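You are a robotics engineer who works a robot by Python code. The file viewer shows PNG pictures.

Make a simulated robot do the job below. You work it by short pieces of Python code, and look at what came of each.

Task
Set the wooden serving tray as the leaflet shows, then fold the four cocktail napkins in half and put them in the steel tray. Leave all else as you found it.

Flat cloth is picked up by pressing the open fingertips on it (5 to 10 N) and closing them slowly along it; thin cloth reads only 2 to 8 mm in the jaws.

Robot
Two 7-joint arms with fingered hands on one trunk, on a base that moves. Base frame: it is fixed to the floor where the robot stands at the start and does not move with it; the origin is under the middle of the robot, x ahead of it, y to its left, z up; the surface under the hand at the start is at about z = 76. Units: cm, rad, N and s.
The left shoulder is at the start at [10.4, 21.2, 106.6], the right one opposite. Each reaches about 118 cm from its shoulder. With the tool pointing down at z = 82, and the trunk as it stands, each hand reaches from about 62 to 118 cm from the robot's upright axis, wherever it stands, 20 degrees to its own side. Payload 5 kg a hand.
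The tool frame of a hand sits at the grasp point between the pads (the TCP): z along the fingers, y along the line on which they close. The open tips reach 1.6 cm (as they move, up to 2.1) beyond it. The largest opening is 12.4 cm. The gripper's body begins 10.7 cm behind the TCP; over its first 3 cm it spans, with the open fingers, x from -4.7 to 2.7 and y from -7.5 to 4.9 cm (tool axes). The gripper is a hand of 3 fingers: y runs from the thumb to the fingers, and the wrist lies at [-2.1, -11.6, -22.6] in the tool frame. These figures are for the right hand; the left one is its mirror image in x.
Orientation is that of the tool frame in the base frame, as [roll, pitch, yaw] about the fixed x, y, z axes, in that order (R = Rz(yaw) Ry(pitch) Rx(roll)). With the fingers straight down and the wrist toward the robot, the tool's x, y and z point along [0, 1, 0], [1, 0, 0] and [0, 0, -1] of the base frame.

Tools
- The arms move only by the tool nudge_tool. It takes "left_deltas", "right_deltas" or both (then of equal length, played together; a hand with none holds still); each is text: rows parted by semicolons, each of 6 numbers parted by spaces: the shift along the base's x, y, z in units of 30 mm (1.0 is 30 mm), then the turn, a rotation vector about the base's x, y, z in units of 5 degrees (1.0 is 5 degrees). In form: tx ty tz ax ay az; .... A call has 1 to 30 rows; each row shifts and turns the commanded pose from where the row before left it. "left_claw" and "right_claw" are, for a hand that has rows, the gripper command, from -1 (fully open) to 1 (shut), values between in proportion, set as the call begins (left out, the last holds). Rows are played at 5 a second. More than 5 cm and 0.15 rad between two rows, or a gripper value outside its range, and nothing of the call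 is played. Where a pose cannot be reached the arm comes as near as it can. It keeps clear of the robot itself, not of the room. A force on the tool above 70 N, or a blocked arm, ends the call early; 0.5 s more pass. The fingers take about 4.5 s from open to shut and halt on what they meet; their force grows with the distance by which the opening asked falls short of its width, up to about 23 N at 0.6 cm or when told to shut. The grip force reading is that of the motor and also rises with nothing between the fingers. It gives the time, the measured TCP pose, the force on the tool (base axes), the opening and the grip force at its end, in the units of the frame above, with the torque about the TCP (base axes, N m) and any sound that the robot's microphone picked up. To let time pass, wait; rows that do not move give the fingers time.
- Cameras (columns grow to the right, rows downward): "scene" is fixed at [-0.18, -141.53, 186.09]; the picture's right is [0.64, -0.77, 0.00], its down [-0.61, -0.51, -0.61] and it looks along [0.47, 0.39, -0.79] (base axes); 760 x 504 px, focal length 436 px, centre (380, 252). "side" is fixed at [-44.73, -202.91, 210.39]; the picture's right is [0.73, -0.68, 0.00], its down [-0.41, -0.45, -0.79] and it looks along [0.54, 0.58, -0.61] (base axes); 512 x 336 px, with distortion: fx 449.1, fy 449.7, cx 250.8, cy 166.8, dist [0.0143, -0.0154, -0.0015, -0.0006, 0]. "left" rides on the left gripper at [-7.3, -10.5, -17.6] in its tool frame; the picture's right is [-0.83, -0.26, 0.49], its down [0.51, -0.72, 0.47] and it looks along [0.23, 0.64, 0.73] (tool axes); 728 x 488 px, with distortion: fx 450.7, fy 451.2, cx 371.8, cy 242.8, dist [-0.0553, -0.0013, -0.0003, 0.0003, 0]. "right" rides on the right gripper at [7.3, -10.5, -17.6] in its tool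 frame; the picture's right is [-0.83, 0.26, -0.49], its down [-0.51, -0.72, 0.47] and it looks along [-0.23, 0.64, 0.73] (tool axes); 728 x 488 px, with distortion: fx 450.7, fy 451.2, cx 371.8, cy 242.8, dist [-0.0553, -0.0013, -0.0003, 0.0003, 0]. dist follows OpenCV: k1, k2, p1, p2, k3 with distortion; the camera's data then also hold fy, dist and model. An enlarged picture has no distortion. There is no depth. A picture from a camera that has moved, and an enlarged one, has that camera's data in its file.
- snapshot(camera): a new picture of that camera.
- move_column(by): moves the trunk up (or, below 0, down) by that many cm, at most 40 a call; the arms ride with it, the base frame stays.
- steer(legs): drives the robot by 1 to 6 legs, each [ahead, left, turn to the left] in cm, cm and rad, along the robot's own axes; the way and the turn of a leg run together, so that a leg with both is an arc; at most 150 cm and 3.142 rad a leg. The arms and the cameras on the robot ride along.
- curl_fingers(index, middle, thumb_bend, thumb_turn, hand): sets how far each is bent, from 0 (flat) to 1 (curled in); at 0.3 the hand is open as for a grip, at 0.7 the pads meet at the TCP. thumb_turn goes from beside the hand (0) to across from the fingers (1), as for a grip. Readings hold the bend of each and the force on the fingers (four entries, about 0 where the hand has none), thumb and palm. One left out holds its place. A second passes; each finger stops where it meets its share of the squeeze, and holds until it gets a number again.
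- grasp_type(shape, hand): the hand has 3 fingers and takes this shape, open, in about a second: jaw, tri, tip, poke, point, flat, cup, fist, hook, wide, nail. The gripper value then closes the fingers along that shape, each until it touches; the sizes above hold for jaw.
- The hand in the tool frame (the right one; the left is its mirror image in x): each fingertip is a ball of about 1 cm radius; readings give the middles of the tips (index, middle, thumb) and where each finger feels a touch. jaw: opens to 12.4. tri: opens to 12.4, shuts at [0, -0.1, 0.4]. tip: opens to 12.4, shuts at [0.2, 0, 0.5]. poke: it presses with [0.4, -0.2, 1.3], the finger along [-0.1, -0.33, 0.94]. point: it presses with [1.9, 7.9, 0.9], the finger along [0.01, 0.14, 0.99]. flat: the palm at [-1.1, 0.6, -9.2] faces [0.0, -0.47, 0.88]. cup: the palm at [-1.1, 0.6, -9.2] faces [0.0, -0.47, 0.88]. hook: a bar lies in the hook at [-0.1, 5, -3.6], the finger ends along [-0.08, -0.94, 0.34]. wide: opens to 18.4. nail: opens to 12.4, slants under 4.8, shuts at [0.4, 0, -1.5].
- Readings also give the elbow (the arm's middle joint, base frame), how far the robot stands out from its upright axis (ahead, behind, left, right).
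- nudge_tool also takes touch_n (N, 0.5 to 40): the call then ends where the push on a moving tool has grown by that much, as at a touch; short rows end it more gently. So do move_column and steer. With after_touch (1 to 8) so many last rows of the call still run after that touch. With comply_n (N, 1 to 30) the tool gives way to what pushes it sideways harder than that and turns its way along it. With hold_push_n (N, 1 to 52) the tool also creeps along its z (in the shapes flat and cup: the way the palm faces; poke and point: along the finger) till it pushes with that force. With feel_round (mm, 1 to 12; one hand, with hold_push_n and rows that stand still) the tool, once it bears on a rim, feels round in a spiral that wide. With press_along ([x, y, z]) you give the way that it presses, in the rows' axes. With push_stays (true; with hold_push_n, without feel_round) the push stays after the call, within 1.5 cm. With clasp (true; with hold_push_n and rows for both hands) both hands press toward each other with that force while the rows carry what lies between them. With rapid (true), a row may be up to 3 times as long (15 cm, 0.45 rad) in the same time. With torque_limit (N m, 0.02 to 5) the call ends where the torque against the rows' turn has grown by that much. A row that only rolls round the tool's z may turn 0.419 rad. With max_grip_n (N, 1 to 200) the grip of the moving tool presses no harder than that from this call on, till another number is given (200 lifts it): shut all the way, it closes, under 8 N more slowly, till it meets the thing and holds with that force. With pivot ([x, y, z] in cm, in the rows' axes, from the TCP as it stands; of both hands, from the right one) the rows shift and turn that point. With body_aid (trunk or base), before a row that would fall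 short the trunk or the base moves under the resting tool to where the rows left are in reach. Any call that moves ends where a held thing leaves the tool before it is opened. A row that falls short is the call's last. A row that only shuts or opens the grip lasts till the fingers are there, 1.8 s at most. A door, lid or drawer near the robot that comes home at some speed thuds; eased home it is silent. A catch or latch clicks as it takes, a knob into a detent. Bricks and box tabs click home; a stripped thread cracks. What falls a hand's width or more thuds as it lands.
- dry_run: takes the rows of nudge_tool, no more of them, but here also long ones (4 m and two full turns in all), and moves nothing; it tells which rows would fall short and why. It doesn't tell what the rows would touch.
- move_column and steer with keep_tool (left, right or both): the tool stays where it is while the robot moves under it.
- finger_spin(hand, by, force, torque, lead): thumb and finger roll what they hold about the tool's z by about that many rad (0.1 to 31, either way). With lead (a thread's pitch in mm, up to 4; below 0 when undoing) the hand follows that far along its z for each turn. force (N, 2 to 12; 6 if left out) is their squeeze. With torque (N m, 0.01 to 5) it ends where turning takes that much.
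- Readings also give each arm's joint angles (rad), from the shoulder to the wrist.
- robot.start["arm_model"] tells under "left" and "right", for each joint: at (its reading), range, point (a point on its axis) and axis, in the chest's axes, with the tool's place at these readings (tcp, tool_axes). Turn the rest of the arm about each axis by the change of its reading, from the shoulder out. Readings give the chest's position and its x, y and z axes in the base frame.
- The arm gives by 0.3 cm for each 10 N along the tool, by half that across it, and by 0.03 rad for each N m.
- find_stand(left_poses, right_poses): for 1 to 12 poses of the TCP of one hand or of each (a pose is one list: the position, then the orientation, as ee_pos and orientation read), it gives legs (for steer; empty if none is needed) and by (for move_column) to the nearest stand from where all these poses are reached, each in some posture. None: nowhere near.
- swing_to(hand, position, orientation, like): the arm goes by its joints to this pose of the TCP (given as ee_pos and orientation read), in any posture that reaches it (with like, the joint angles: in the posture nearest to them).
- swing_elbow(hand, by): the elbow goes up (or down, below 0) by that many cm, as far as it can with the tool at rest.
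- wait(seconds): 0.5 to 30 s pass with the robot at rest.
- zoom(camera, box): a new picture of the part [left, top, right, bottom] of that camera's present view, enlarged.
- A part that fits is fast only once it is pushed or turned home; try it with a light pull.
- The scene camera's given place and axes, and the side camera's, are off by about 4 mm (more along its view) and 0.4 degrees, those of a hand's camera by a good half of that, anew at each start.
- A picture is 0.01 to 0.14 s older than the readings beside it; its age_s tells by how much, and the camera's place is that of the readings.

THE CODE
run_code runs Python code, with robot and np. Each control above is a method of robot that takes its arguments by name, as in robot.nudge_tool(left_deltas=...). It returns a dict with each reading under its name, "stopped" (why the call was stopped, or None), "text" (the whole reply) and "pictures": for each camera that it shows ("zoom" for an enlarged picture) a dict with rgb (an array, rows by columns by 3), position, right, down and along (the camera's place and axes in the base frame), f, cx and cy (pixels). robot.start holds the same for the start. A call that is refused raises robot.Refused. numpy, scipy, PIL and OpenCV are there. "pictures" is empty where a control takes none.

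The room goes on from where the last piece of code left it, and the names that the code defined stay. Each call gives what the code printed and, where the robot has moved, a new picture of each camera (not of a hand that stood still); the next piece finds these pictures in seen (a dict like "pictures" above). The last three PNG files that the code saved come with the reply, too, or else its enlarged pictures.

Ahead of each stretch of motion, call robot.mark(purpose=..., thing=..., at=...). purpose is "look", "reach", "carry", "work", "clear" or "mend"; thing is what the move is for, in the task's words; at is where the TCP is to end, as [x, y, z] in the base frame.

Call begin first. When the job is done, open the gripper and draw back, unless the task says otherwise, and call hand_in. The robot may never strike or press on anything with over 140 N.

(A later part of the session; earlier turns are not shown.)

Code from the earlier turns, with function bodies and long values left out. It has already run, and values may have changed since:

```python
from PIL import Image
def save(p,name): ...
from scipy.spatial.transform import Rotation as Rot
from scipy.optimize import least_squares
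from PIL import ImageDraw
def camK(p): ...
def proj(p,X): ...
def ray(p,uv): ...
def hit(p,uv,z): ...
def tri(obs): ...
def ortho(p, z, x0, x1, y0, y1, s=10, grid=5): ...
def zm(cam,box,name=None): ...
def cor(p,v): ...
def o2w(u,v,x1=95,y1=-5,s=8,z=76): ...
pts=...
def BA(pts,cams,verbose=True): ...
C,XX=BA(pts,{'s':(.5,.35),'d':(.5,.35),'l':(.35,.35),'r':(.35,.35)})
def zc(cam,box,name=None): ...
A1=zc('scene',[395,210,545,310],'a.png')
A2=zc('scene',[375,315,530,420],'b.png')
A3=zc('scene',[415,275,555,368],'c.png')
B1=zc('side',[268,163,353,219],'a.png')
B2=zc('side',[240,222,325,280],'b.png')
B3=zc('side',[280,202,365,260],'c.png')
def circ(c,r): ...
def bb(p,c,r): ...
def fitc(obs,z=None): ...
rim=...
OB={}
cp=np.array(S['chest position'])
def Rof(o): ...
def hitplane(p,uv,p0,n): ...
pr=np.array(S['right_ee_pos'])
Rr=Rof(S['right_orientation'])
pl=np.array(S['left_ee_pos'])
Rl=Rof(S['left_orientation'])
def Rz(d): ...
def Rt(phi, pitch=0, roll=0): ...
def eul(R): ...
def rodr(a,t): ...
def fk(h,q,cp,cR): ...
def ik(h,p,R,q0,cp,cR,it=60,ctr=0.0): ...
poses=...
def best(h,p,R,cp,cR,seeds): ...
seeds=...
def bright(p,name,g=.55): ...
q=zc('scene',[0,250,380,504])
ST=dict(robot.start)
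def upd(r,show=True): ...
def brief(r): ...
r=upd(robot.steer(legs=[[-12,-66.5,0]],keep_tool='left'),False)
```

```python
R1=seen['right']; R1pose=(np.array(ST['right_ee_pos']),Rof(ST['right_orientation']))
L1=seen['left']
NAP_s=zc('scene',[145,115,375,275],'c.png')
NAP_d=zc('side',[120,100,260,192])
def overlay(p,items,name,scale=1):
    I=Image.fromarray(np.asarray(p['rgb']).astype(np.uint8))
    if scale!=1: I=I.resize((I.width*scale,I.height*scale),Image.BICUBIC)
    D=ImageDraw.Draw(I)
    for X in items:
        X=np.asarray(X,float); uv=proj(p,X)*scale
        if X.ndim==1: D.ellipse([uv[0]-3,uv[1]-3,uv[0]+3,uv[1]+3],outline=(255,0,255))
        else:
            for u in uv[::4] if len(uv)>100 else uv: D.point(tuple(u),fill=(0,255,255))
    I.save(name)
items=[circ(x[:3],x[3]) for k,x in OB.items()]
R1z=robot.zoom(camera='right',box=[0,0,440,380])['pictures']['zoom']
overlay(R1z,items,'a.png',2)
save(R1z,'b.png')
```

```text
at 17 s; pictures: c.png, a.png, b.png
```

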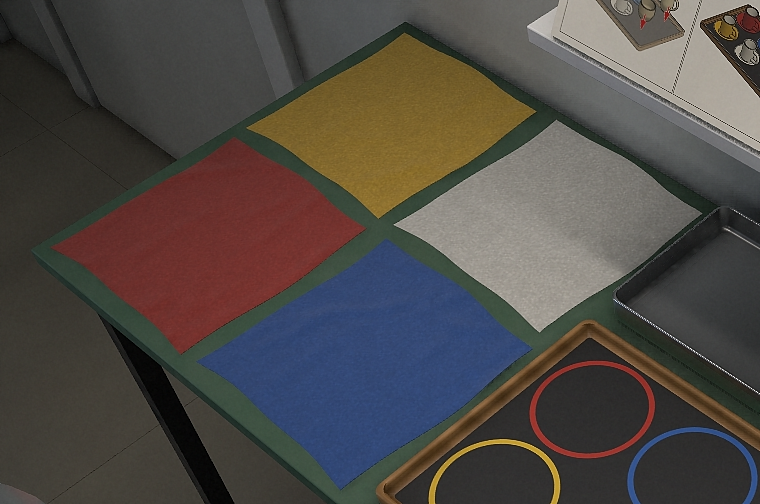

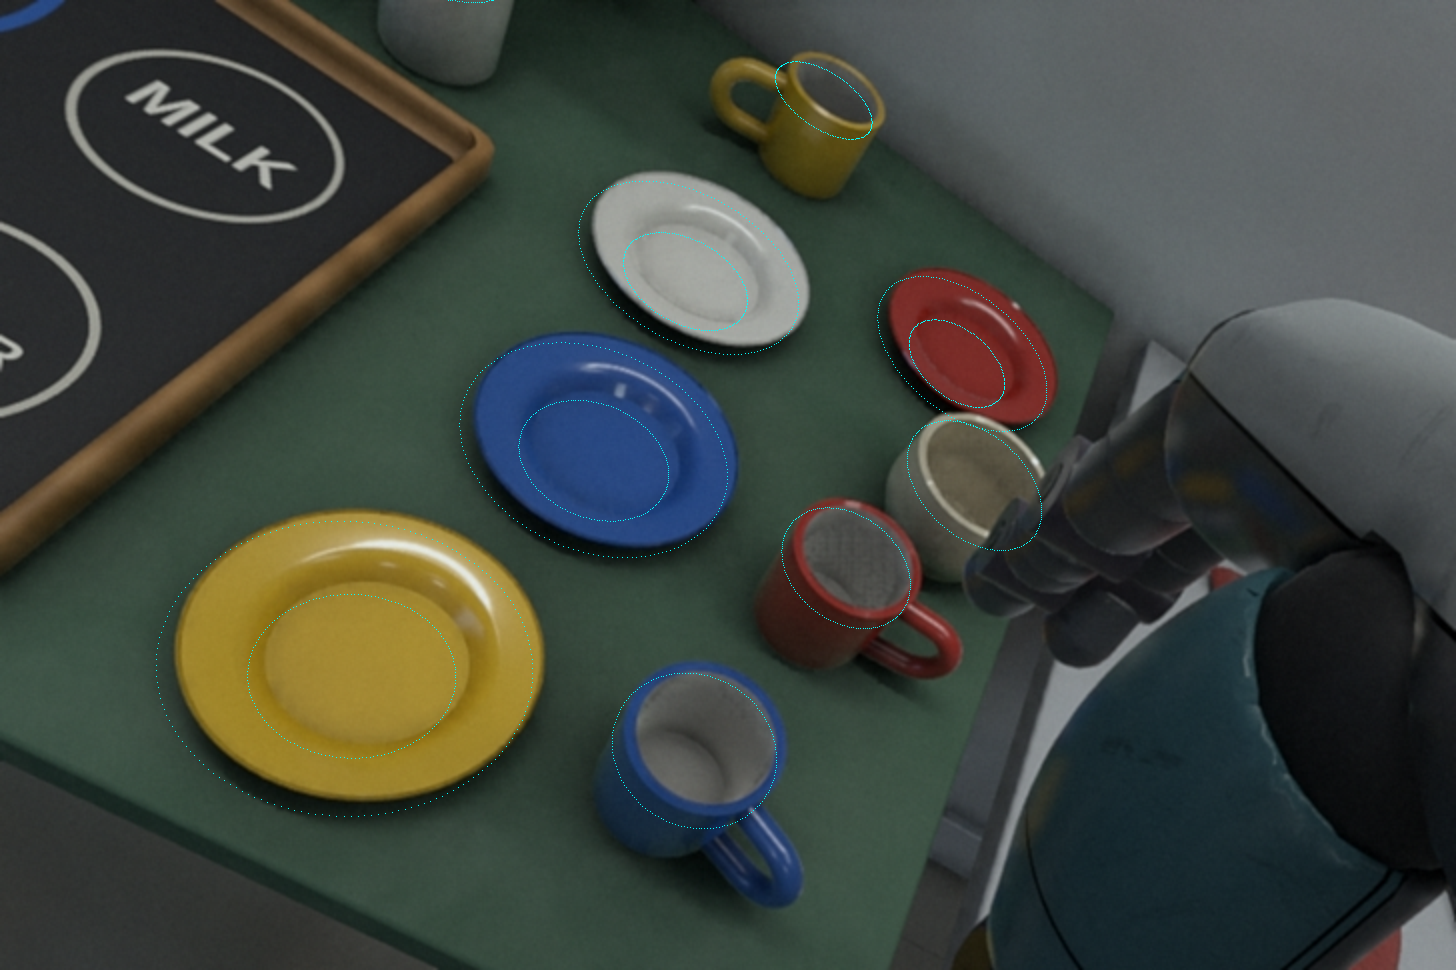

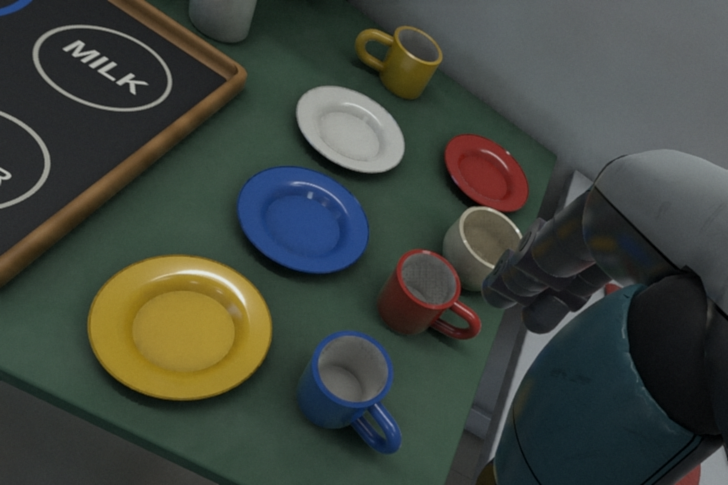

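```python
from scipy.ndimage import map_coordinates, gaussian_filter
def edges(p,c,r,sr=8,n=90,thr=6):
    im=gaussian_filter(np.asarray(p['rgb']).astype(float),(0.8,0.8,0))
    t=np.linspace(0,2*np.pi,n,endpoint=False)
    P=lambda rr: proj(p,np.c_[c[0]+rr*np.cos(t),c[1]+rr*np.sin(t),np.full(n,c[2])])
    u=P(r); tg=np.roll(u,-1,0)-np.roll(u,1,0); nn=np.c_[tg[:,1],-tg[:,0]]; nn/=np.linalg.norm(nn,axis=1,keepdims=True)+1e-9
    s=np.arange(-sr,sr+.01,.25); out=[]
    for ui,ni in zip(u,nn):
        q=ui+s[:,None]*ni
        if q.min()<2 or q[:,0].max()>im.shape[1]-3 or q[:,1].max()>im.shape[0]-3: continue
        pr_=np.stack([map_coordinates(im[...,k],[q[:,1]-.5,q[:,0]-.5],order=1) for k in range(3)],1)
        g=np.linalg.norm(np.gradient(pr_,axis=0),axis=1)*4; i=g.argmax()
        if g[i]>thr and 0<i<len(s)-1: out.append(q[i])
    return np.array(out)
def fitcirc(p,c,r,srs=(12,5,3),free_r=False):
    c=np.array(c,float)
    for sr in srs:
        e=edges(p,c,r,sr); X=hit(p,e,c[2])
        f=lambda x: np.linalg.norm(X[:,:2]-x[:2],axis=1)-(x[2] if free_r else r)
        s=least_squares(f,np.r_[c[:2],r],loss='cauchy',f_scale=.08); c[:2]=s.x[:2]
        if free_r: r=s.x[2]
    return c,r,float(np.mean(np.abs(s.fun)<.1)),len(e)
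for k in('sy','sb','sw','sr'):
    x=OB[k]; z=77.8
    print(k,'scene',np.round(fitcirc(A2 if k in('sy','sb') else A3,[x[0],x[1],z],5.6,(4,3),True)[0],2),'hand',[np.round(v,2) for v in fitcirc(R1z,[x[0]+.6,x[1]-.2,z],5.6,(8,4,3),True)])
# joint fit with mount errors
def handcor(p,pose,m,e):
    # m: mount error in tool frame, e: pose error in base frame
    R=pose[1]; return cor(p,np.r_[R@m[:3]+e[:3],R@m[3:]+e[3:]])
raw=lambda p,c: cor(p,-C[c])
VIEWS={'l0':('left',(pl,Rl)),'r0':('right',(pr,Rr)),'r1':('right',R1pose)}
pts2={n:(t,[({'l':'l0','r':'r0'}.get(c,c),p,uv) for c,p,uv in ob]) for n,(t,ob) in pts.items()}
for k,g in (('sy',(.6,-.2)),('sb',(.6,-.2)),('sw',(.6,-.2)),('sr',(.8,-.3))):
    x=OB[k]; ps=A2 if k in('sy','sb') else A3; pd=B2 if k in('sy','sb') else B3
    cs=fitcirc(ps,[x[0],x[1],77.8],5.6,(4,3),True)[0]; cd=fitcirc(pd,[x[0],x[1],77.8],5.6,(4,3),True)[0]; ch=fitcirc(R1z,[x[0]+g[0],x[1]+g[1],77.8],5.6,(8,4,3),True)[0]
    pts2[k]=('f',[('s',raw(ps,'s'),proj(ps,cs)),('d',raw(pd,'d'),proj(pd,cd)),('r1',R1z,proj(R1z,ch))])
for k,ps,pd,b in (('cb',A2,B2,(312,331,393,406)),('cr',A2,B2,(396,249,461,308)),('cy',A1,B1,(394,25,443,66))):
    ch=fitc([(R1z,b)],z=81.7)[0][:3]
    cs=fitc([rim[k][0]],z=81.7)[0][:3]; cd=fitc([rim[k][1]],z=81.7)[0][:3]
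    pts2[k]=('f',[('s',raw(ps,'s'),proj(ps,cs)),('d',raw(pd,'d'),proj(pd,cd)),('r1',R1z,proj(R1z,ch))])
ch=fitc([(R1z,(32,24,172,112))],z=76.9)[0][:3]
pts2['ring_milk'][1].append(('r1',R1z,proj(R1z,ch)))
pts2['Tfr'][1].append(('r1',R1z,(557,157)))
def BA2(pts,views,verbose=True):
    names=list(pts); vn=list(views); nv=len(vn)
    X0=[tri([(p,uv) for c,p,uv in pts[n][1]])[0] for n in names]
    n0=24+6*nv; x0=np.r_[np.zeros(n0),76.3,76.9,np.ravel(X0)]
    def cam(x,c,p):
        if c=='s': return cor(p,x[0:6])
        if c=='d': return cor(p,x[6:12])
        h,pose=views[c]; i=vn.index(c)
        return handcor(p,pose,x[12:18] if h=='left' else x[18:24],x[24+6*i:30+6*i])
    sig=np.r_[np.tile([.4]*3+[np.radians(.35)]*3,2),np.tile([.2]*3+[np.radians(.22)]*3,2),np.tile([.22]*3+[np.radians(.2)]*3,nv)]
    def f(x):
        r=list(x[:n0]/sig); zt,zg=x[n0:n0+2]; X=x[n0+2:].reshape(-1,3)
        for n,Xi in zip(names,X):
            t,ob=pts[n]
            if t=='t': r.append((Xi[2]-zt)/.1)
            if t=='g': r.append((Xi[2]-zg)/.03)
            for c,p,uv in ob: r+=list(proj(cam(x,c,p),Xi)-np.array(uv))
        return np.array(r)
    s=least_squares(f,x0); x=s.x; X=dict(zip(names,x[n0+2:].reshape(-1,3)))
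    Cc={'s':x[0:6],'d':x[6:12],'left':x[12:18],'right':x[18:24]}; Cc.update({v:x[24+6*i:30+6*i] for i,v in enumerate(vn)})
    if verbose:
        print('cost',s.cost,'zt,zg',x[n0:n0+2])
        for c in Cc: print(c,np.round(Cc[c][:3],2),np.round(np.degrees(Cc[c][3:]),2))
        for n in names: print(n,np.round(X[n],2),max(np.abs(proj(cam(x,c,p),X[n])-np.array(uv)).max() for c,p,uv in pts[n][1]).round(1))
    return Cc,X
C2,X2=BA2(pts2,VIEWS)
```

```text
sy scene [  38.79 -116.97   77.8 ] hand [array([  39.52, -117.02,   77.8 ]), np.float64(5.58), np.float64(1.0), np.int64(90)]
sb scene [  52.53 -118.89   77.8 ] hand [array([  53.39, -119.04,   77.8 ]), np.float64(5.55), np.float64(0.92), np.int64(90)]
sw scene [  65.75 -117.1    77.8 ] hand [array([  66.89, -117.26,   77.8 ]), np.float64(5.7), np.float64(0.91), np.int64(90)]
sr scene [  72.58 -131.49   77.8 ] hand [array([  73.88, -131.82,   77.8 ]), np.float64(5.69), np.float64(0.59), np.int64(88)]
cost 13.04673993908203 zt,zg [76.38634127 76.91640097]
s [-0.02 -0.07  0.31] [ 0.47 -0.13 -0.03]
d [ 0.1   0.15 -0.05] [0.13 0.12 0.01]
left [-0.02  0.13 -0.02] [-0.12 -0.   -0.06]
right [ 0.   -0.15  0.08] [ 0.2  -0.12 -0.2 ]
l0 [ 0.15 -0.03  0.02] [-0.   -0.1   0.05]
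r0 [-0.07 -0.03 -0.08] [-0.11  0.08  0.08]
r1 [-0.11  0.03 -0.02] [0.01 0.08 0.08]
Yfl [85.96 -8.5  76.37] 0.8
Yfr [ 85.69 -33.05  76.43] 0.7
Ynl [61.05 -7.87 76.36] 0.5
Wfl [ 86.05 -36.14  76.37] 0.7
Wfr [ 85.32 -60.67  76.44] 1.6
Wnr [ 60.32 -59.42  76.36] 0.4
Wnl [ 61.18 -34.76  76.4 ] 0.6
Bfl [ 59.07 -36.05  76.39] 0.4
Bfr [ 58.07 -60.52  76.4 ] 0.9
Bnr [ 33.3  -59.17  76.39] 0.5
Bnl [ 34.29 -34.61  76.38] 0.3
Rnr [ 33.79 -32.27  76.38] 0.5
Rfr [ 58.8  -32.92  76.37] 1.2
Tfl [87.67 -6.64 76.39] 0.5
shFL [ 66.13 -58.5  111.47] 0.3
shFR [  65.23 -106.77  111.93] 0.2
shBR [  86.93 -106.85  112.09] 0.2
ring_red [ 56.17 -71.73  76.92] 0.4
ring_blue [ 56.05 -85.46  76.92] 0.0
ring_yellow [ 42.55 -71.49  76.92] 0.2
ring_white [ 42.44 -85.36  76.92] 0.1
ring_milk [ 55.97 -99.07  76.92] 0.1
ring_sugar [ 42.4  -99.01  76.92] 0.1
Tfr [  86.72 -139.57   76.36] 0.4
sy [  38.91 -117.03   77.86] 0.2
sb [  52.67 -118.94   77.81] 0.3
sw [  65.84 -117.16   77.93] 0.2
sr [  72.71 -131.53   77.91] 0.5
cb [  40.06 -128.11   81.76] 0.3
cr [  50.76 -130.12   81.81] 0.4
cy [  79.19 -117.67   81.86] 0.4
at 17 s; pictures: none, as the robot has not moved
```

```python
C['s']=C2['s']; C['d']=C2['d']
def pose(h): return np.array(ST[h+'_ee_pos'],float),Rof(ST[h+'_orientation'])
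def decomp(R,near=None):
    y=R[:,1]
    # R = Rz(phi) RD Rx(-pitch) Ry(roll)
    phi=np.degrees(np.arctan2(y[1],y[0])); pitch=np.degrees(np.arcsin(y[2]))
    M=Rt(phi,pitch).T@R; roll=np.degrees(np.arctan2(M[0,2],M[0,0]))
    return phi,pitch,roll
def cur(h):
    p,R=pose(h); return np.r_[p,decomp(R)]
def W(*a):
    a=list(a); return np.array(a+[0]*(6-len(a)),float)
def dense(wps,rad):
    wps=[np.array(w,float) for w in wps]; out=[wps[0]]
    for i in range(1,len(wps)-1):
        a,b,c=wps[i-1],wps[i],wps[i+1]; r=rad[i-1] if np.ndim(rad) else rad
        la=max(np.linalg.norm((b-a)[:3]),1e-6); lc=max(np.linalg.norm((c-b)[:3]),1e-6)
        p0=b+(a-b)*min(r/la,.5 if i>1 else .8); p2=b+(c-b)*min(r/lc,.5 if i<len(wps)-2 else .8)
        out+=list(np.linspace(out[-1],p0,30)[1:])
        for t in np.linspace(0,1,21)[1:]: out.append((1-t)**2*p0+2*t*(1-t)*b+t*t*p2)
    out+=list(np.linspace(out[-1],wps[-1],30)[1:])
    return np.array(out)
def timing(Ds,v,w,acc=3,n=None):
    ds=0
    for D in Ds:
        d=np.diff(D,axis=0); ds=np.maximum(ds,np.maximum(np.linalg.norm(d[:,:3],axis=1)/v,np.linalg.norm(d[:,3:6],axis=1)/w))
    s=np.r_[0,np.cumsum(ds+1e-9)]; L=s[-1]
    N=n or max(int(np.ceil(L+acc-1)),2) if L>acc else n or max(2,int(np.ceil(2*np.sqrt(L*acc))))
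    k=np.arange(N); prof=np.minimum(1,np.minimum(k+1,N-k)/acc); t=np.r_[0,np.cumsum(prof)]/prof.sum()*L
    return [np.stack([np.interp(t,s,D[:,j]) for j in range(D.shape[1])],1) for D in Ds]
def torows(T):
    rows=[]
    for a,b in zip(T[:-1],T[1:]):
        rv=Rot.from_matrix(Rt(*b[3:6])@Rt(*a[3:6]).T).as_rotvec()
        rows.append(np.r_[(b[:3]-a[:3])/3,np.degrees(rv)/5])
    return np.array(rows)
def txt(rows): return '; '.join(' '.join('%.4f'%x for x in r) for r in rows)
def plan(h,wps,v=4,w=7,rad=4,acc=3,n=None,start=None):
    s=cur(h) if start is None else np.array(start,float)
    return timing([dense([s]+list(wps),rad)],v,w,acc,n)[0]
def dry(h,T):
    rows=torows(T)
    if len(rows)>30: rows=torows(T[np.unique(np.linspace(0,len(T)-1,31).round().astype(int))])
    return robot.dry_run(**{h+'_deltas':txt(rows)})['text']
def play(h,T,claw=None,still=0,**kw):
    rows=torows(T)
    if still: rows=np.r_[rows,np.zeros((still,6))]
    r=None
    for i in range(0,len(rows),30):
        a={h+'_deltas':txt(rows[i:i+30])}
        if claw is not None: a[h+'_claw']=float(claw)
        r=upd(robot.nudge_tool(**a,**kw),False)
        if r['stopped']: break
    hb(h,r); return r
def hb(h,r=None):
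    print('t=%.1f'%ST['clock'],h,np.round(cur(h),2).tolist(),'F',ST[h+'_contact_force'],'w',ST[h+'_width'],'gf',ST[h+'_finger_force'],'ff',ST[h+'_finger forces'],'stop:',r and r['stopped'])
    if r and any(w in r['text'].lower() for w in('short','sound','thud','click','heard')): print('   !!',[l for l in r['text'].split('\n') if not l.startswith(('left_','right_','chest','clock','trunk','robot x','stands'))])
def grip(h,claw,n=1,**kw):
    r=upd(robot.nudge_tool(**{h+'_deltas':txt(np.zeros((n,6))),h+'_claw':float(claw)},**kw),False); hb(h,r); return r
def cl(width,full=12.4): return float(np.clip(1-2*width/full,-1,1))
print(decomp(Rt(50,20,-15)),cur('right'))
SA={'white':X2['sw'][:2],'yellow':X2['sy'][:2],'blue':X2['sb'][:2],'red':X2['sr'][:2]}
RG={k:X2['ring_'+k][:2] for k in('white','yellow','blue','red','milk','sugar')}
def tcpxy(c,phi,off=(-.3,0)): return np.array(c[:2])-(Rt(phi)@np.r_[off,0])[:2]
g=tcpxy(SA['white'],45)
T=plan('right',[W(g[0]-3,g[1]-1,91,45),W(*g,83,45)],rad=6)
print(len(T),dry('right',T))
```

```text
(np.float64(50.0), np.float64(19.999999999999996), np.float64(-15.000000000000002)) [ 3.18300000e+01 -1.32100000e+02  9.80700000e+01  1.84197831e-01
  3.20434806e-01 -1.14593351e-01]
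14 every row is in reach
right fingertips at the last pose, as now bent (base frame): [[70.0, -111.3, 82.7], [71.8, -113.0, 82.6], [60.5, -122.0, 82.9]]
at 17 s; pictures: scene, side
```

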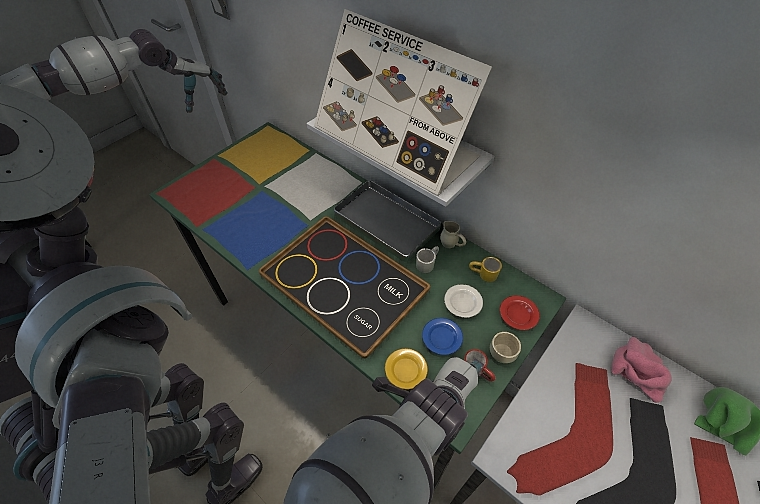

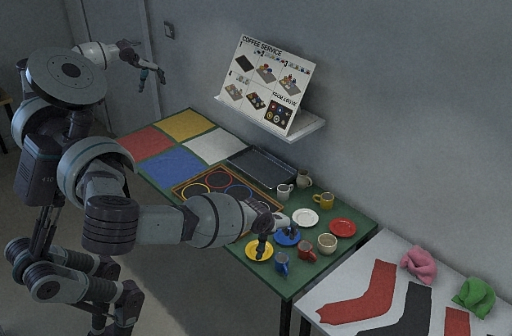

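```python
robot.mark(purpose='reach',thing='white saucer',at=[g[0],g[1],78.1])
upd(robot.grasp_type(shape='wide',hand='right'),False); print(ST['right_fingertips'],ST['right_width'])
T=plan('right',[W(g[0]-3,g[1]-1,91,45),W(*g,82,45)],rad=6)
r=play('right',T,claw=cl(13.6,18.4)); print(ST['right_fingertips'],ST['right_elbow'],ST['right_joint angles'])
def hcam(h,box=None):
    p=(robot.zoom(camera=h,box=box)['pictures']['zoom'] if box else robot.snapshot(camera=h)['pictures'][h])
    return handcor(p,pose(h),C2[h],np.zeros(6))
def tips(h):
    p,R=pose(h); return p+np.array(ST[h+'_fingertips'])@R.T
hc=hcam('right')
print(fitcirc(hc,[*SA['white'],77.85],5.6,(8,4,3)))
overlay(hc,[circ([*SA['white'],77.85],5.6)]+list(tips('right')),'a.png',2)
q=zc('scene',[400,230,530,340]); overlay(q,list(tips('right')),'b.png')
q=zc('side',[265,175,350,245]); overlay(q,list(tips('right')),'c.png')
```

```text
[[0.85, 10.14, -1.81], [-1.52, 10.06, -1.73], [0.01, -10.3, -1.82]] 18.24
t=21.2 right [65.66, -116.92, 81.98, 44.82, -0.09, -0.0] F [0.1, -0.1, 0.0] w 13.52 gf 0.1 ff [0.0, 0.0, 0.0, 0.1, 0.1, 0.0] stop: None
[[0.88, 7.86, -0.01], [-1.54, 7.76, 0.21], [-0.08, -7.79, -0.06]] [14.92, -130.67, 106.8] [1.321, 1.126, -0.834, 1.403, 1.681, -1.031, -0.731]
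(array([  66.05381936, -117.41928476,   77.85      ]), 5.6, 1.0, 53)
at 21 s; pictures: scene, right, side, a.png, b.png, c.png
```

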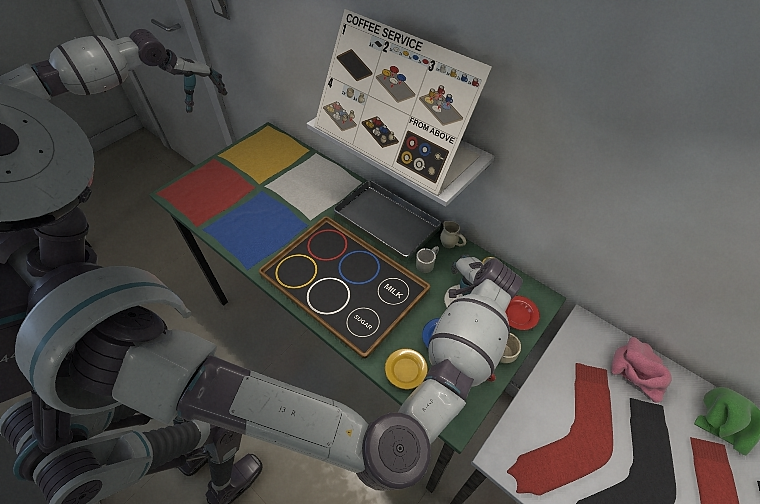

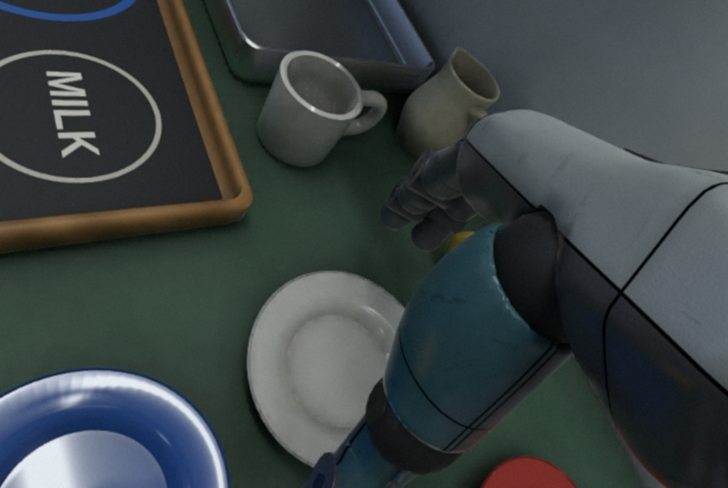

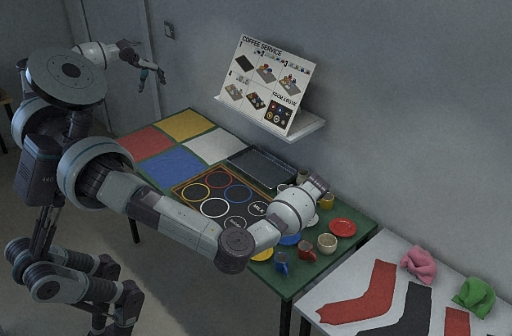

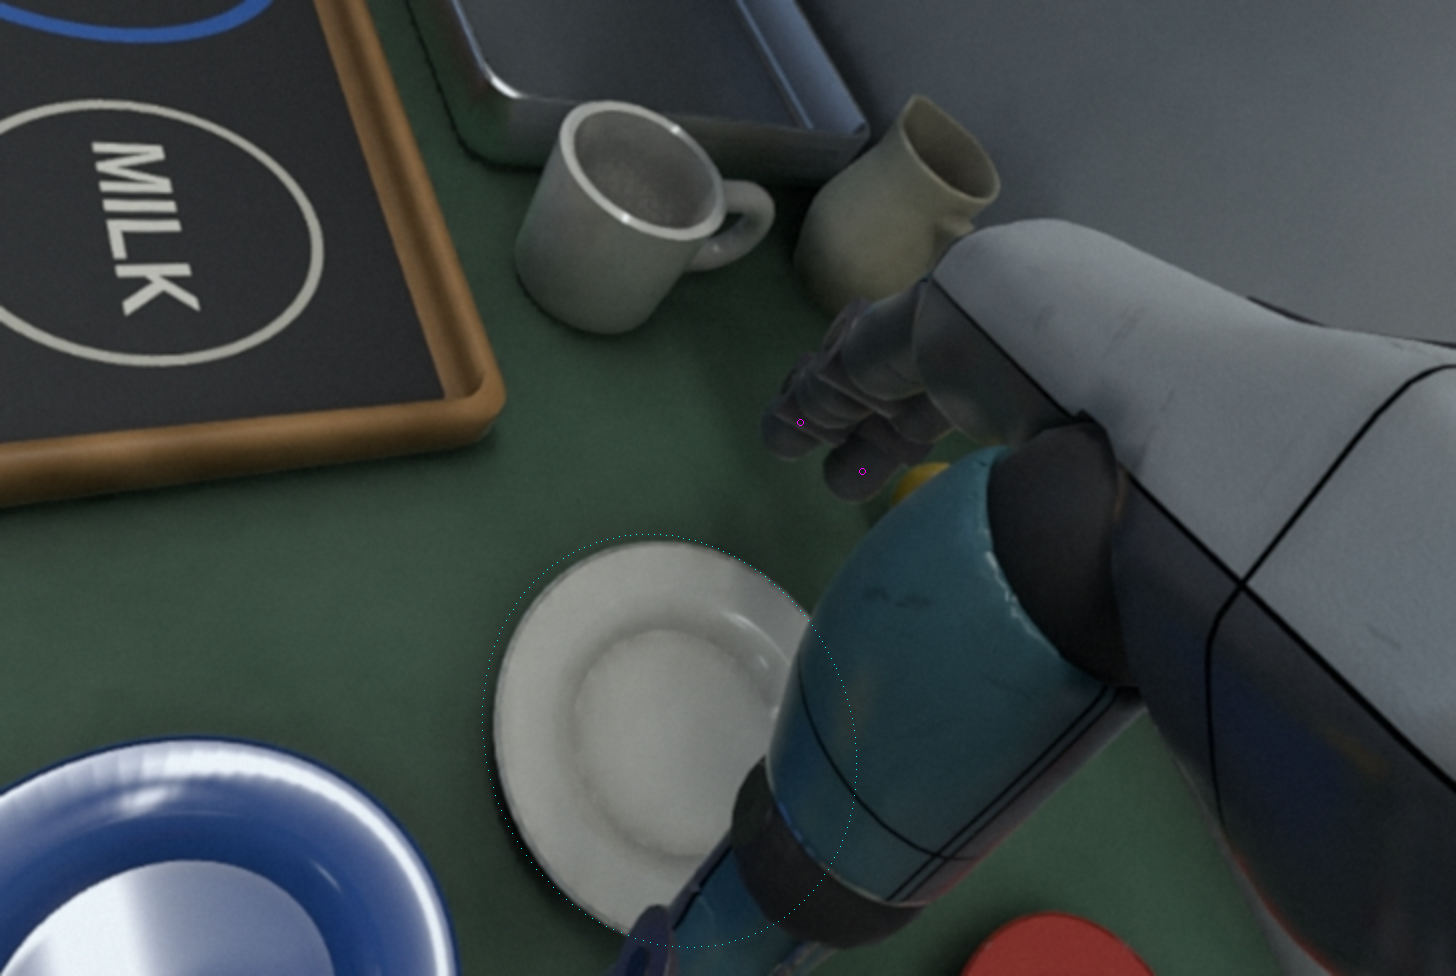

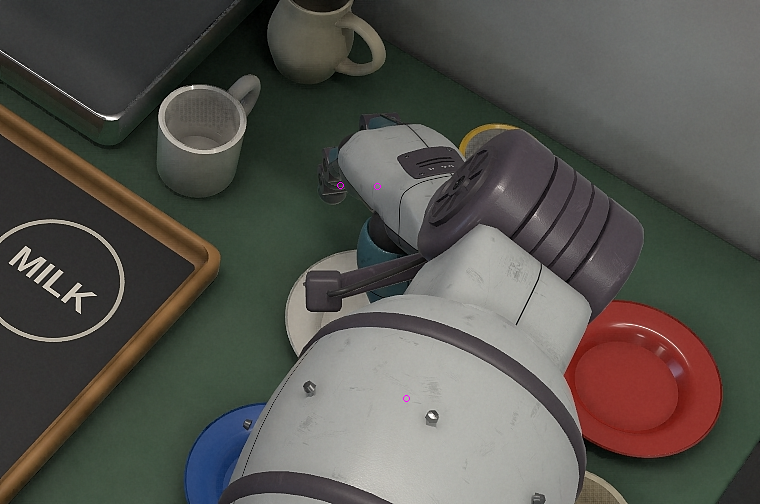

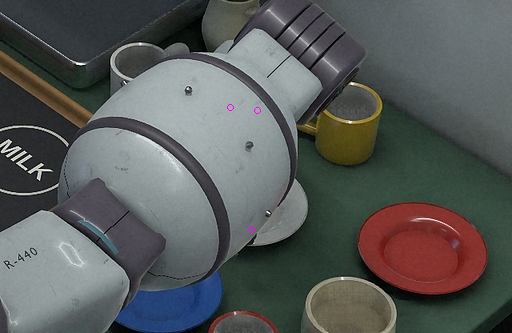

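```python
g=tcpxy([66.1,-117.45],45)
T=plan('right',[W(*g,79.5,45),W(*g,77.2,45)],v=.8,rad=1,acc=1)
rows=np.r_[torows(T),[[0,0,.3/3,0,0,0]]]
r=upd(robot.nudge_tool(right_deltas=txt(rows),touch_n=2.5,after_touch=1),False); hb('right',r); print(tips('right').round(2)); print(r['text'][:300])
```

```text
t=23.9 right [65.91, -117.29, 77.57, 45.28, 0.03, -0.11] F [0.3, -0.5, 0.4] w 13.52 gf 0.2 ff [0.0, 0.3, 0.0, 0.0, 0.1, 0.0] stop: stopped in row 8 (right hand): the force on the tool changed by as much as was asked; the commanded pose now lies on the row's line, as far along as the tool got
[[  70.82 -111.09   77.58]
 [  72.47 -112.86   77.37]
 [  60.48 -122.88   77.63]]
clock: 23.9
left_ee_pos: [65.59, -6.25, 97.6]
left_orientation: [-3.133, -0.004, 1.571]
left_contact_force: [0.0, 0.3, 0.1]
left_wrist_torque: [-0.03, 0.02, -0.03]
left_width: 12.36
left_finger_force: 0.0
left_shape: jaw
left_bend: [0.3, 0.3, 0.3, 0.97]
left_finger forces: [0.0, 0.0, 0.1, 0.0, 0.0,
at 24 s; pictures: scene, right, side
```

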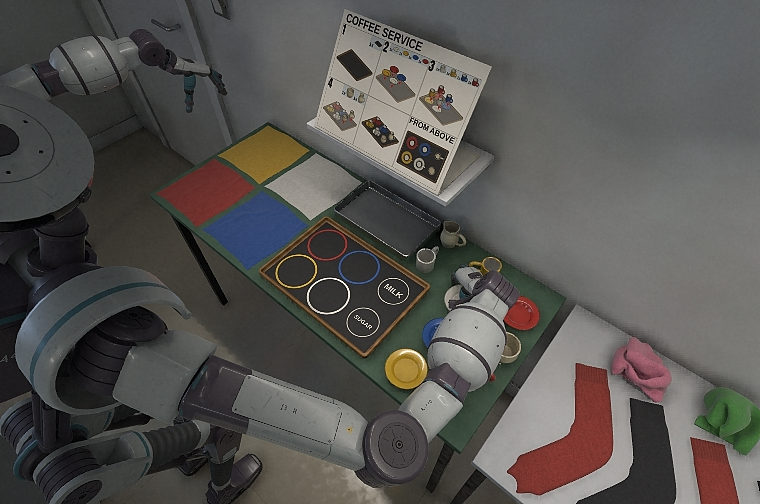

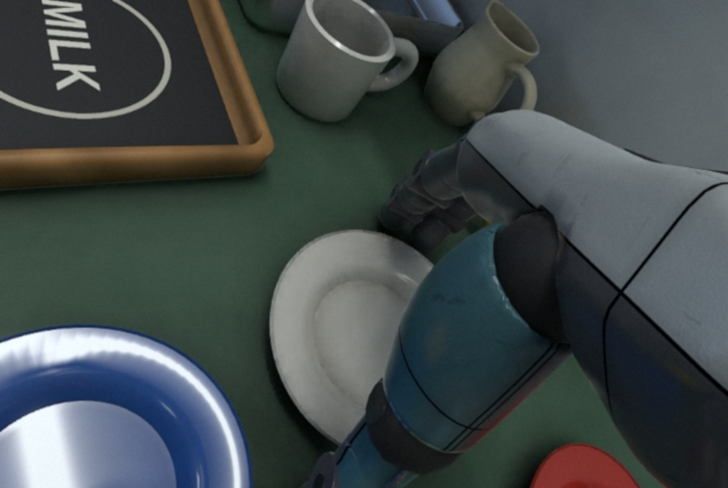

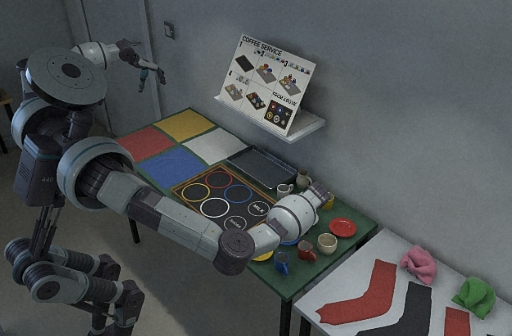

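```python
rows=np.r_[[[0.04,-0.04,.25/3,0,0,0],[0,0,.15/3,0,0,0]],np.zeros((5,6))]
r=upd(robot.nudge_tool(right_deltas=txt(rows),right_claw=1,max_grip_n=12),False); hb('right',r); print(tips('right').round(2),ST['right_fingertips']); print([l for l in r['text'].split('\n') if not l.startswith('left')])
```

```text
t=25.8 right [65.99, -117.42, 77.94, 45.28, -0.09, -0.11] F [0.3, -0.5, -0.2] w 10.4 gf 11.9 ff [8.1, 3.3, 0.0, 0.0, 11.5, 0.1] stop: None
[[  69.76 -112.44   77.46]
 [  71.41 -114.21   77.41]
 [  61.63 -121.84   77.52]] [[0.83, 6.19, 0.47], [-1.59, 6.1, 0.52], [-0.01, -6.21, 0.43]]
['clock: 25.8', 'right_ee_pos: [65.99, -117.42, 77.94]', 'right_orientation: [-3.14, 0.002, 2.361]', 'right_contact_force: [0.3, -0.5, -0.2]', 'right_mean force: [0.24, -0.16, -0.17]', 'right_wrist_torque: [0.08, 0.04, 0.04]', 'right_width: 10.4', 'right_finger_force: 11.9', 'right_shape: wide', 'right_bend: [0.36, 0.37, 0.36, 0.98]', 'right_finger forces: [8.1, 3.3, 0.0, 0.0, 11.5, 0.1]', 'right_fingertips: [[0.83, 6.19, 0.47], [-1.59, 6.1, 0.52], [-0.01, -6.21, 0.43]]', 'right_touch: [[0.75, 5.64, -0.07], [-1.42, 5.6, 0.04], [-0.08, -5.41, 0.02]]', 'right_joint angles: [1.299, 1.096, -0.855, 1.346, 1.696, -0.993, -0.798]', 'right_elbow: [15.38, -129.99, 105.39]', "right joints allow a turn about the tool's z of: [3.491, -2.269]", 'trunk travel left (down, up): [-40.4, 16.0]', 'robot x, y, heading: [-11.52, -67.77, 0.007]', 'stands out: [87.0, 27.0, 76.0, 73.0]', 'chest position: [-5.5, -67.68, 121.87]', 'chest axes: [[0.8708, 0.0053, -0.4916], [-0.0061, 1.0, 0.0], [0.4916, 0.003, 0.8708]]']
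at 26 s; pictures: scene, right, side
```

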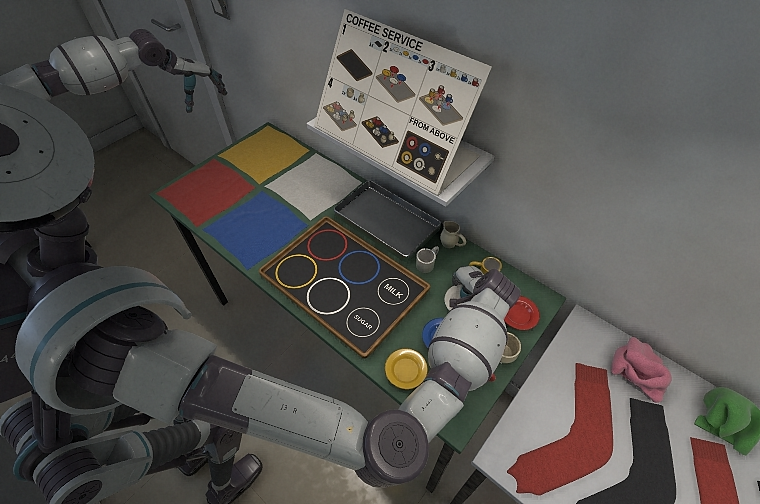

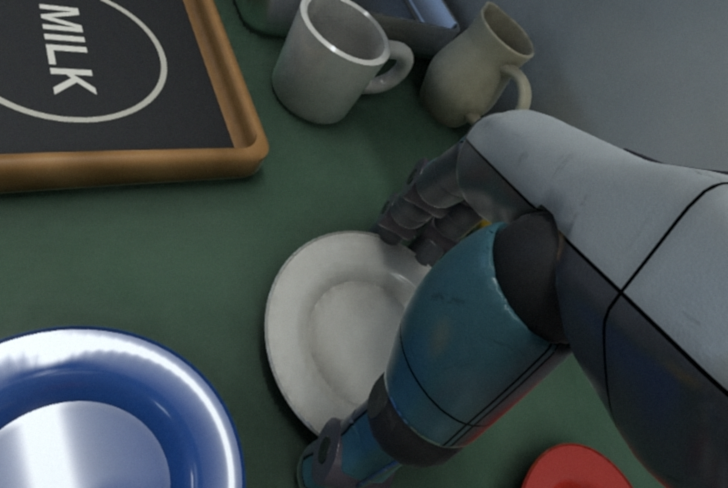

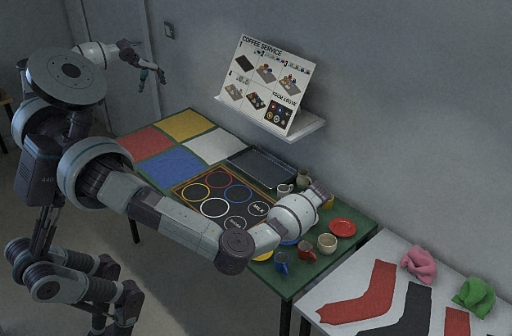

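```python
def held_center(h='right',zt=0.05,r=5.6,guess=(-.2,0)):
    p,R=pose(h); c=p+R@np.r_[guess,zt]; hc=hcam(h)
    c2,_,q,n=fitcirc(hc,c,r,(8,4,3)); return c2,((c2-p)@R).round(2),q,n,hc
c,off,q,n,hc=held_center(); print(c,off,q,n)
t=tcpxy(RG['white'],45,off[:2]); p=cur('right')
robot.mark(purpose='carry',thing='white saucer',at=[t[0],t[1],78.6])
T=plan('right',[W(p[0],p[1],85.5,45),W(*t,85.5,45),W(*t,80.6,45)],v=3.5,rad=4)
r=play('right',T)
c,off,q,n,hc=held_center(); print(c,off,q,n)
for k in RG:
    try: print(k,RG[k].round(2),[np.round(v,2) for v in fitcirc(hc,[*RG[k],76.92],6.4 if k not in('milk','sugar') else 4.7,(5,3))])
    except Exception as e: pass
overlay(hc,[circ(c,5.6)]+[circ([*RG[k],76.92],6.4) for k in('white','yellow','blue','red')],'a.png',2)
q=zc('scene',[255,215,435,360],'b.png')
```

```text
[  66.07780122 -117.45553076   77.89040016] [-0.09  0.04  0.05] 0.9111111111111111 45
t=29.7 right [42.28, -85.27, 80.61, 44.82, -0.09, 0.34] F [0.3, -0.1, -1.4] w 10.28 gf 12.2 ff [8.6, 3.0, 0.0, 0.1, 11.5, 0.0] stop: None
[ 42.34817553 -85.30347601  80.55880097] [-0.07  0.02  0.05] 0.8974358974358975 39
white [ 42.44 -85.36] [array([ 42.53, -85.45,  76.92]), np.float64(6.4), np.float64(0.88), np.int64(41)]
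yellow [ 42.55 -71.49] [array([ 42.61, -71.74,  76.92]), np.float64(6.4), np.float64(1.0), np.int64(90)]
blue [ 56.05 -85.46] [array([ 56.1 , -85.54,  76.92]), np.float64(6.4), np.float64(0.7), np.int64(27)]
red [ 56.17 -71.73] [array([ 56.16, -71.84,  76.92]), np.float64(6.4), np.float64(0.89), np.int64(63)]
milk [ 55.97 -99.07] [array([ 55.88, -99.14,  76.92]), np.float64(4.7), np.float64(1.0), np.int64(40)]
at 30 s; pictures: scene, right, side, a.png, b.png
```

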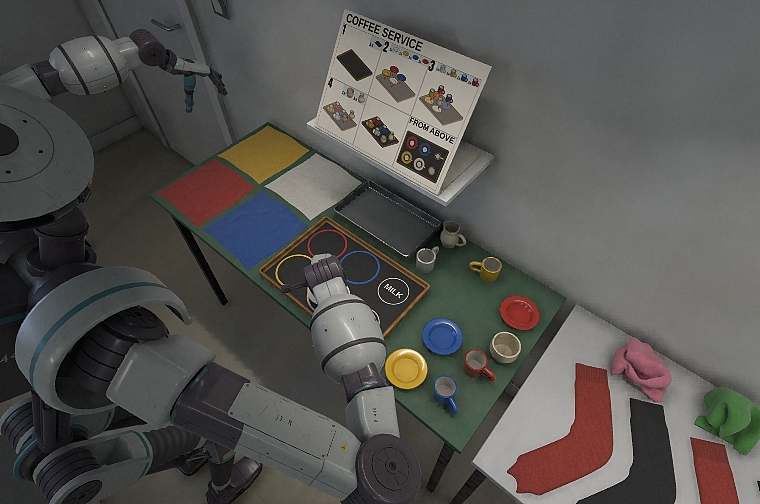

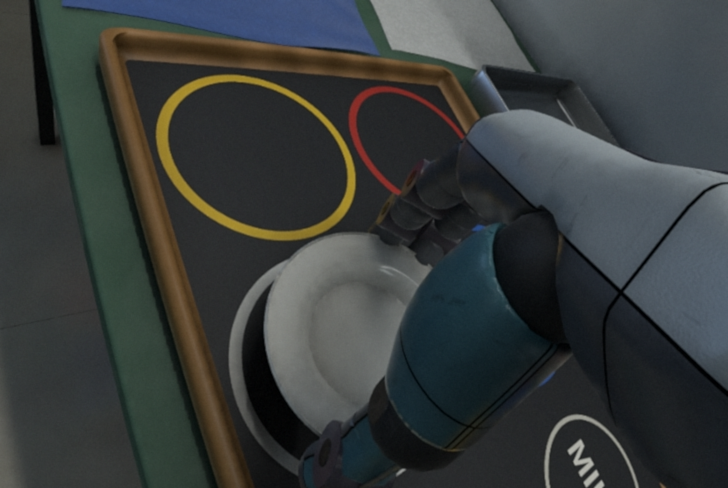

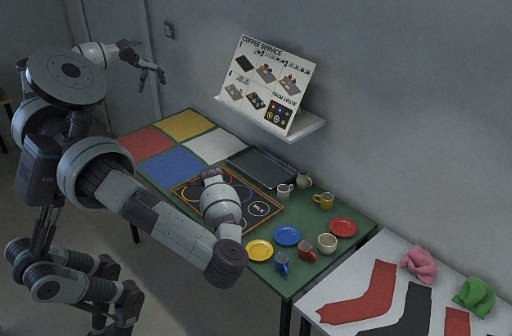

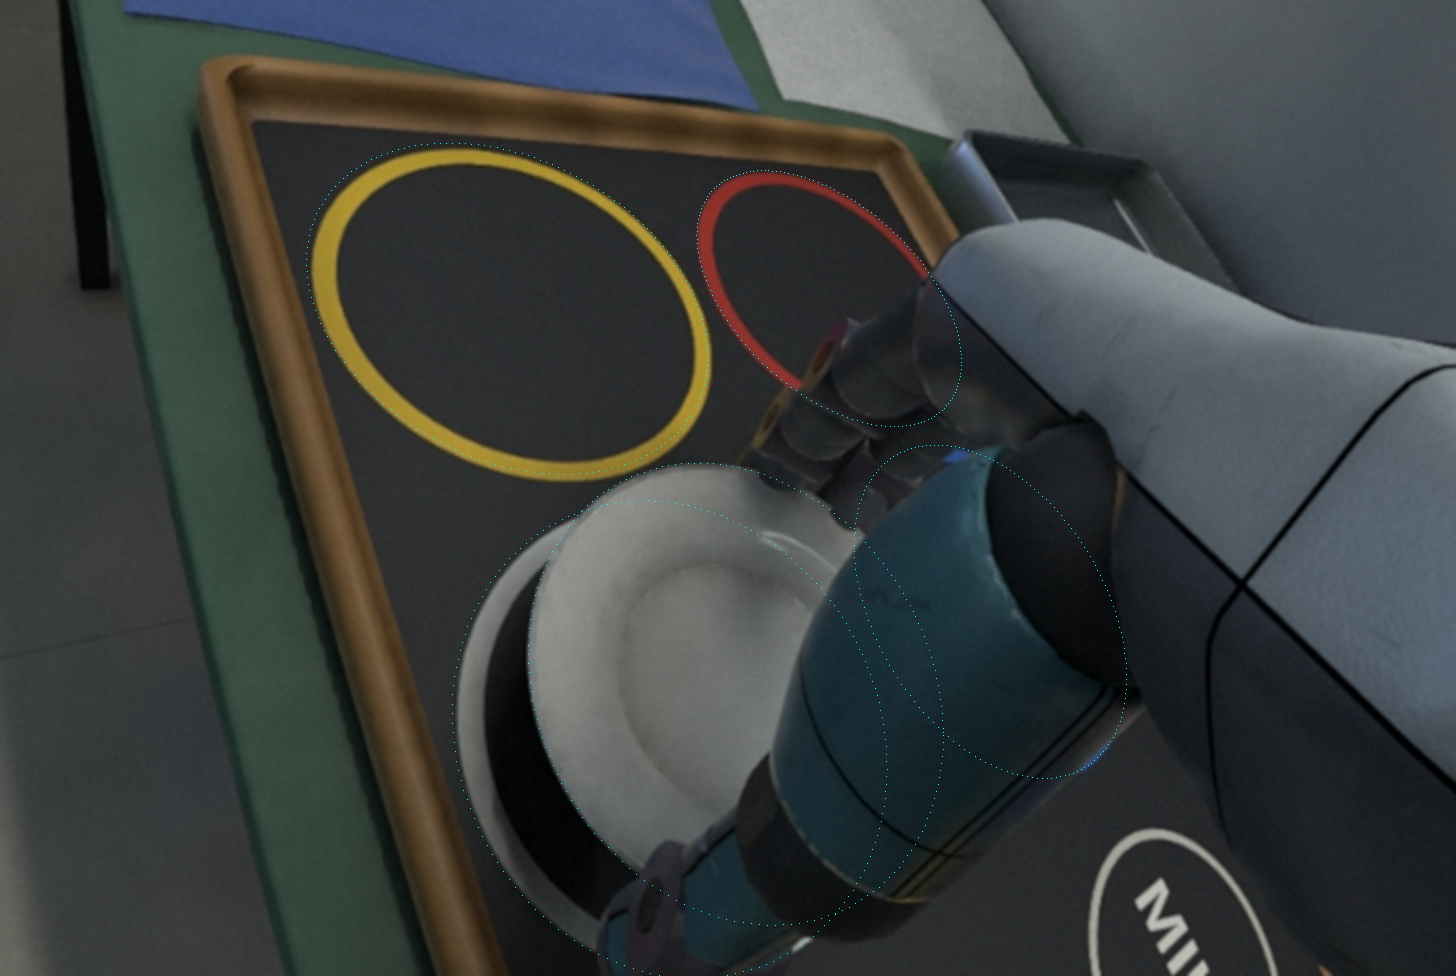

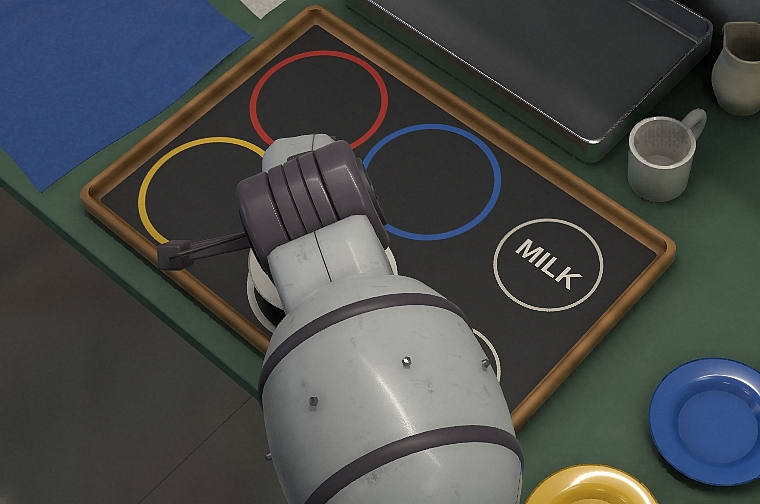

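```python
def down(h,xy,z_end,touch=2.5,back=0,v=.7,ori=None):
    p=cur(h); o=list(p[3:]) if ori is None else list(ori)
    T=plan(h,[W(xy[0],xy[1],p[2]-min(1,(p[2]-z_end)/2),*o),W(xy[0],xy[1],z_end,*o)],v=v,rad=.5,acc=1)
    rows=torows(T); kw={}
    if back: rows=np.r_[rows,[[0,0,back/3,0,0,0]]]; kw['after_touch']=1
    r=upd(robot.nudge_tool(**{h+'_deltas':txt(rows)},touch_n=touch,**kw),False); hb(h,r); return r
t=tcpxy([42.53,-85.47],45,(-.07,.02))
r=down('right',t,78.0,ori=(45,0,0))
assert r['stopped'] and 78.1<cur('right')[2]<78.9
g=tcpxy(SA['yellow']+[.15,-.15],45,(-.2,0))
robot.mark(purpose='clear',thing='white saucer',at=[t[0],t[1],84])
grip('right',cl(12.6,18.4),n=4)
p=cur('right')
robot.mark(purpose='reach',thing='yellow saucer',at=[g[0],g[1],77.9])
T=plan('right',[W(p[0],p[1],85,45),W(*g,85,45),W(*g,81,45)],v=4,rad=3.5)
r=play('right',T,claw=cl(13.2,18.4))
hc=hcam('right')
print(fitcirc(hc,[*SA['yellow'],77.85],5.6,(8,4,3)))
q=zc('scene',[255,215,435,360],'b.png')
print(fitcirc(q,[*RG['white'],78.42],5.6,(4,3)))
```

```text
t=31.4 right [42.52, -85.46, 78.61, 44.82, 0.32, -0.23] F [0.6, -0.3, 0.5] w 10.44 gf 12.0 ff [9.0, 3.4, 0.1, 0.1, 11.3, 0.0] stop: stopped in row 4 (right hand): the force on the tool changed by as much as was asked; the commanded pose now lies on the row's line, as far along as the tool got
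t=33.8 right [42.53, -85.47, 78.59, 44.82, 0.32, -0.23] F [0.3, -0.1, -0.1] w 12.6 gf 0.0 ff [0.1, 0.0, 0.1, 0.1, 0.0, 0.0] stop: None
t=36.6 right [38.94, -117.01, 80.97, 45.28, 0.02, -0.29] F [0.5, -0.3, 0.0] w 13.16 gf 0.1 ff [0.0, 0.0, 0.0, 0.0, 0.0, 0.0] stop: None
(array([  39.04509463, -117.23012622,   77.85      ]), 5.6, 0.9230769230769231, 52)
(array([ 42.49537368, -85.31373769,  78.42      ]), 5.6, 0.7764705882352941, 85)
at 37 s; pictures: scene, right, side, b.png
```

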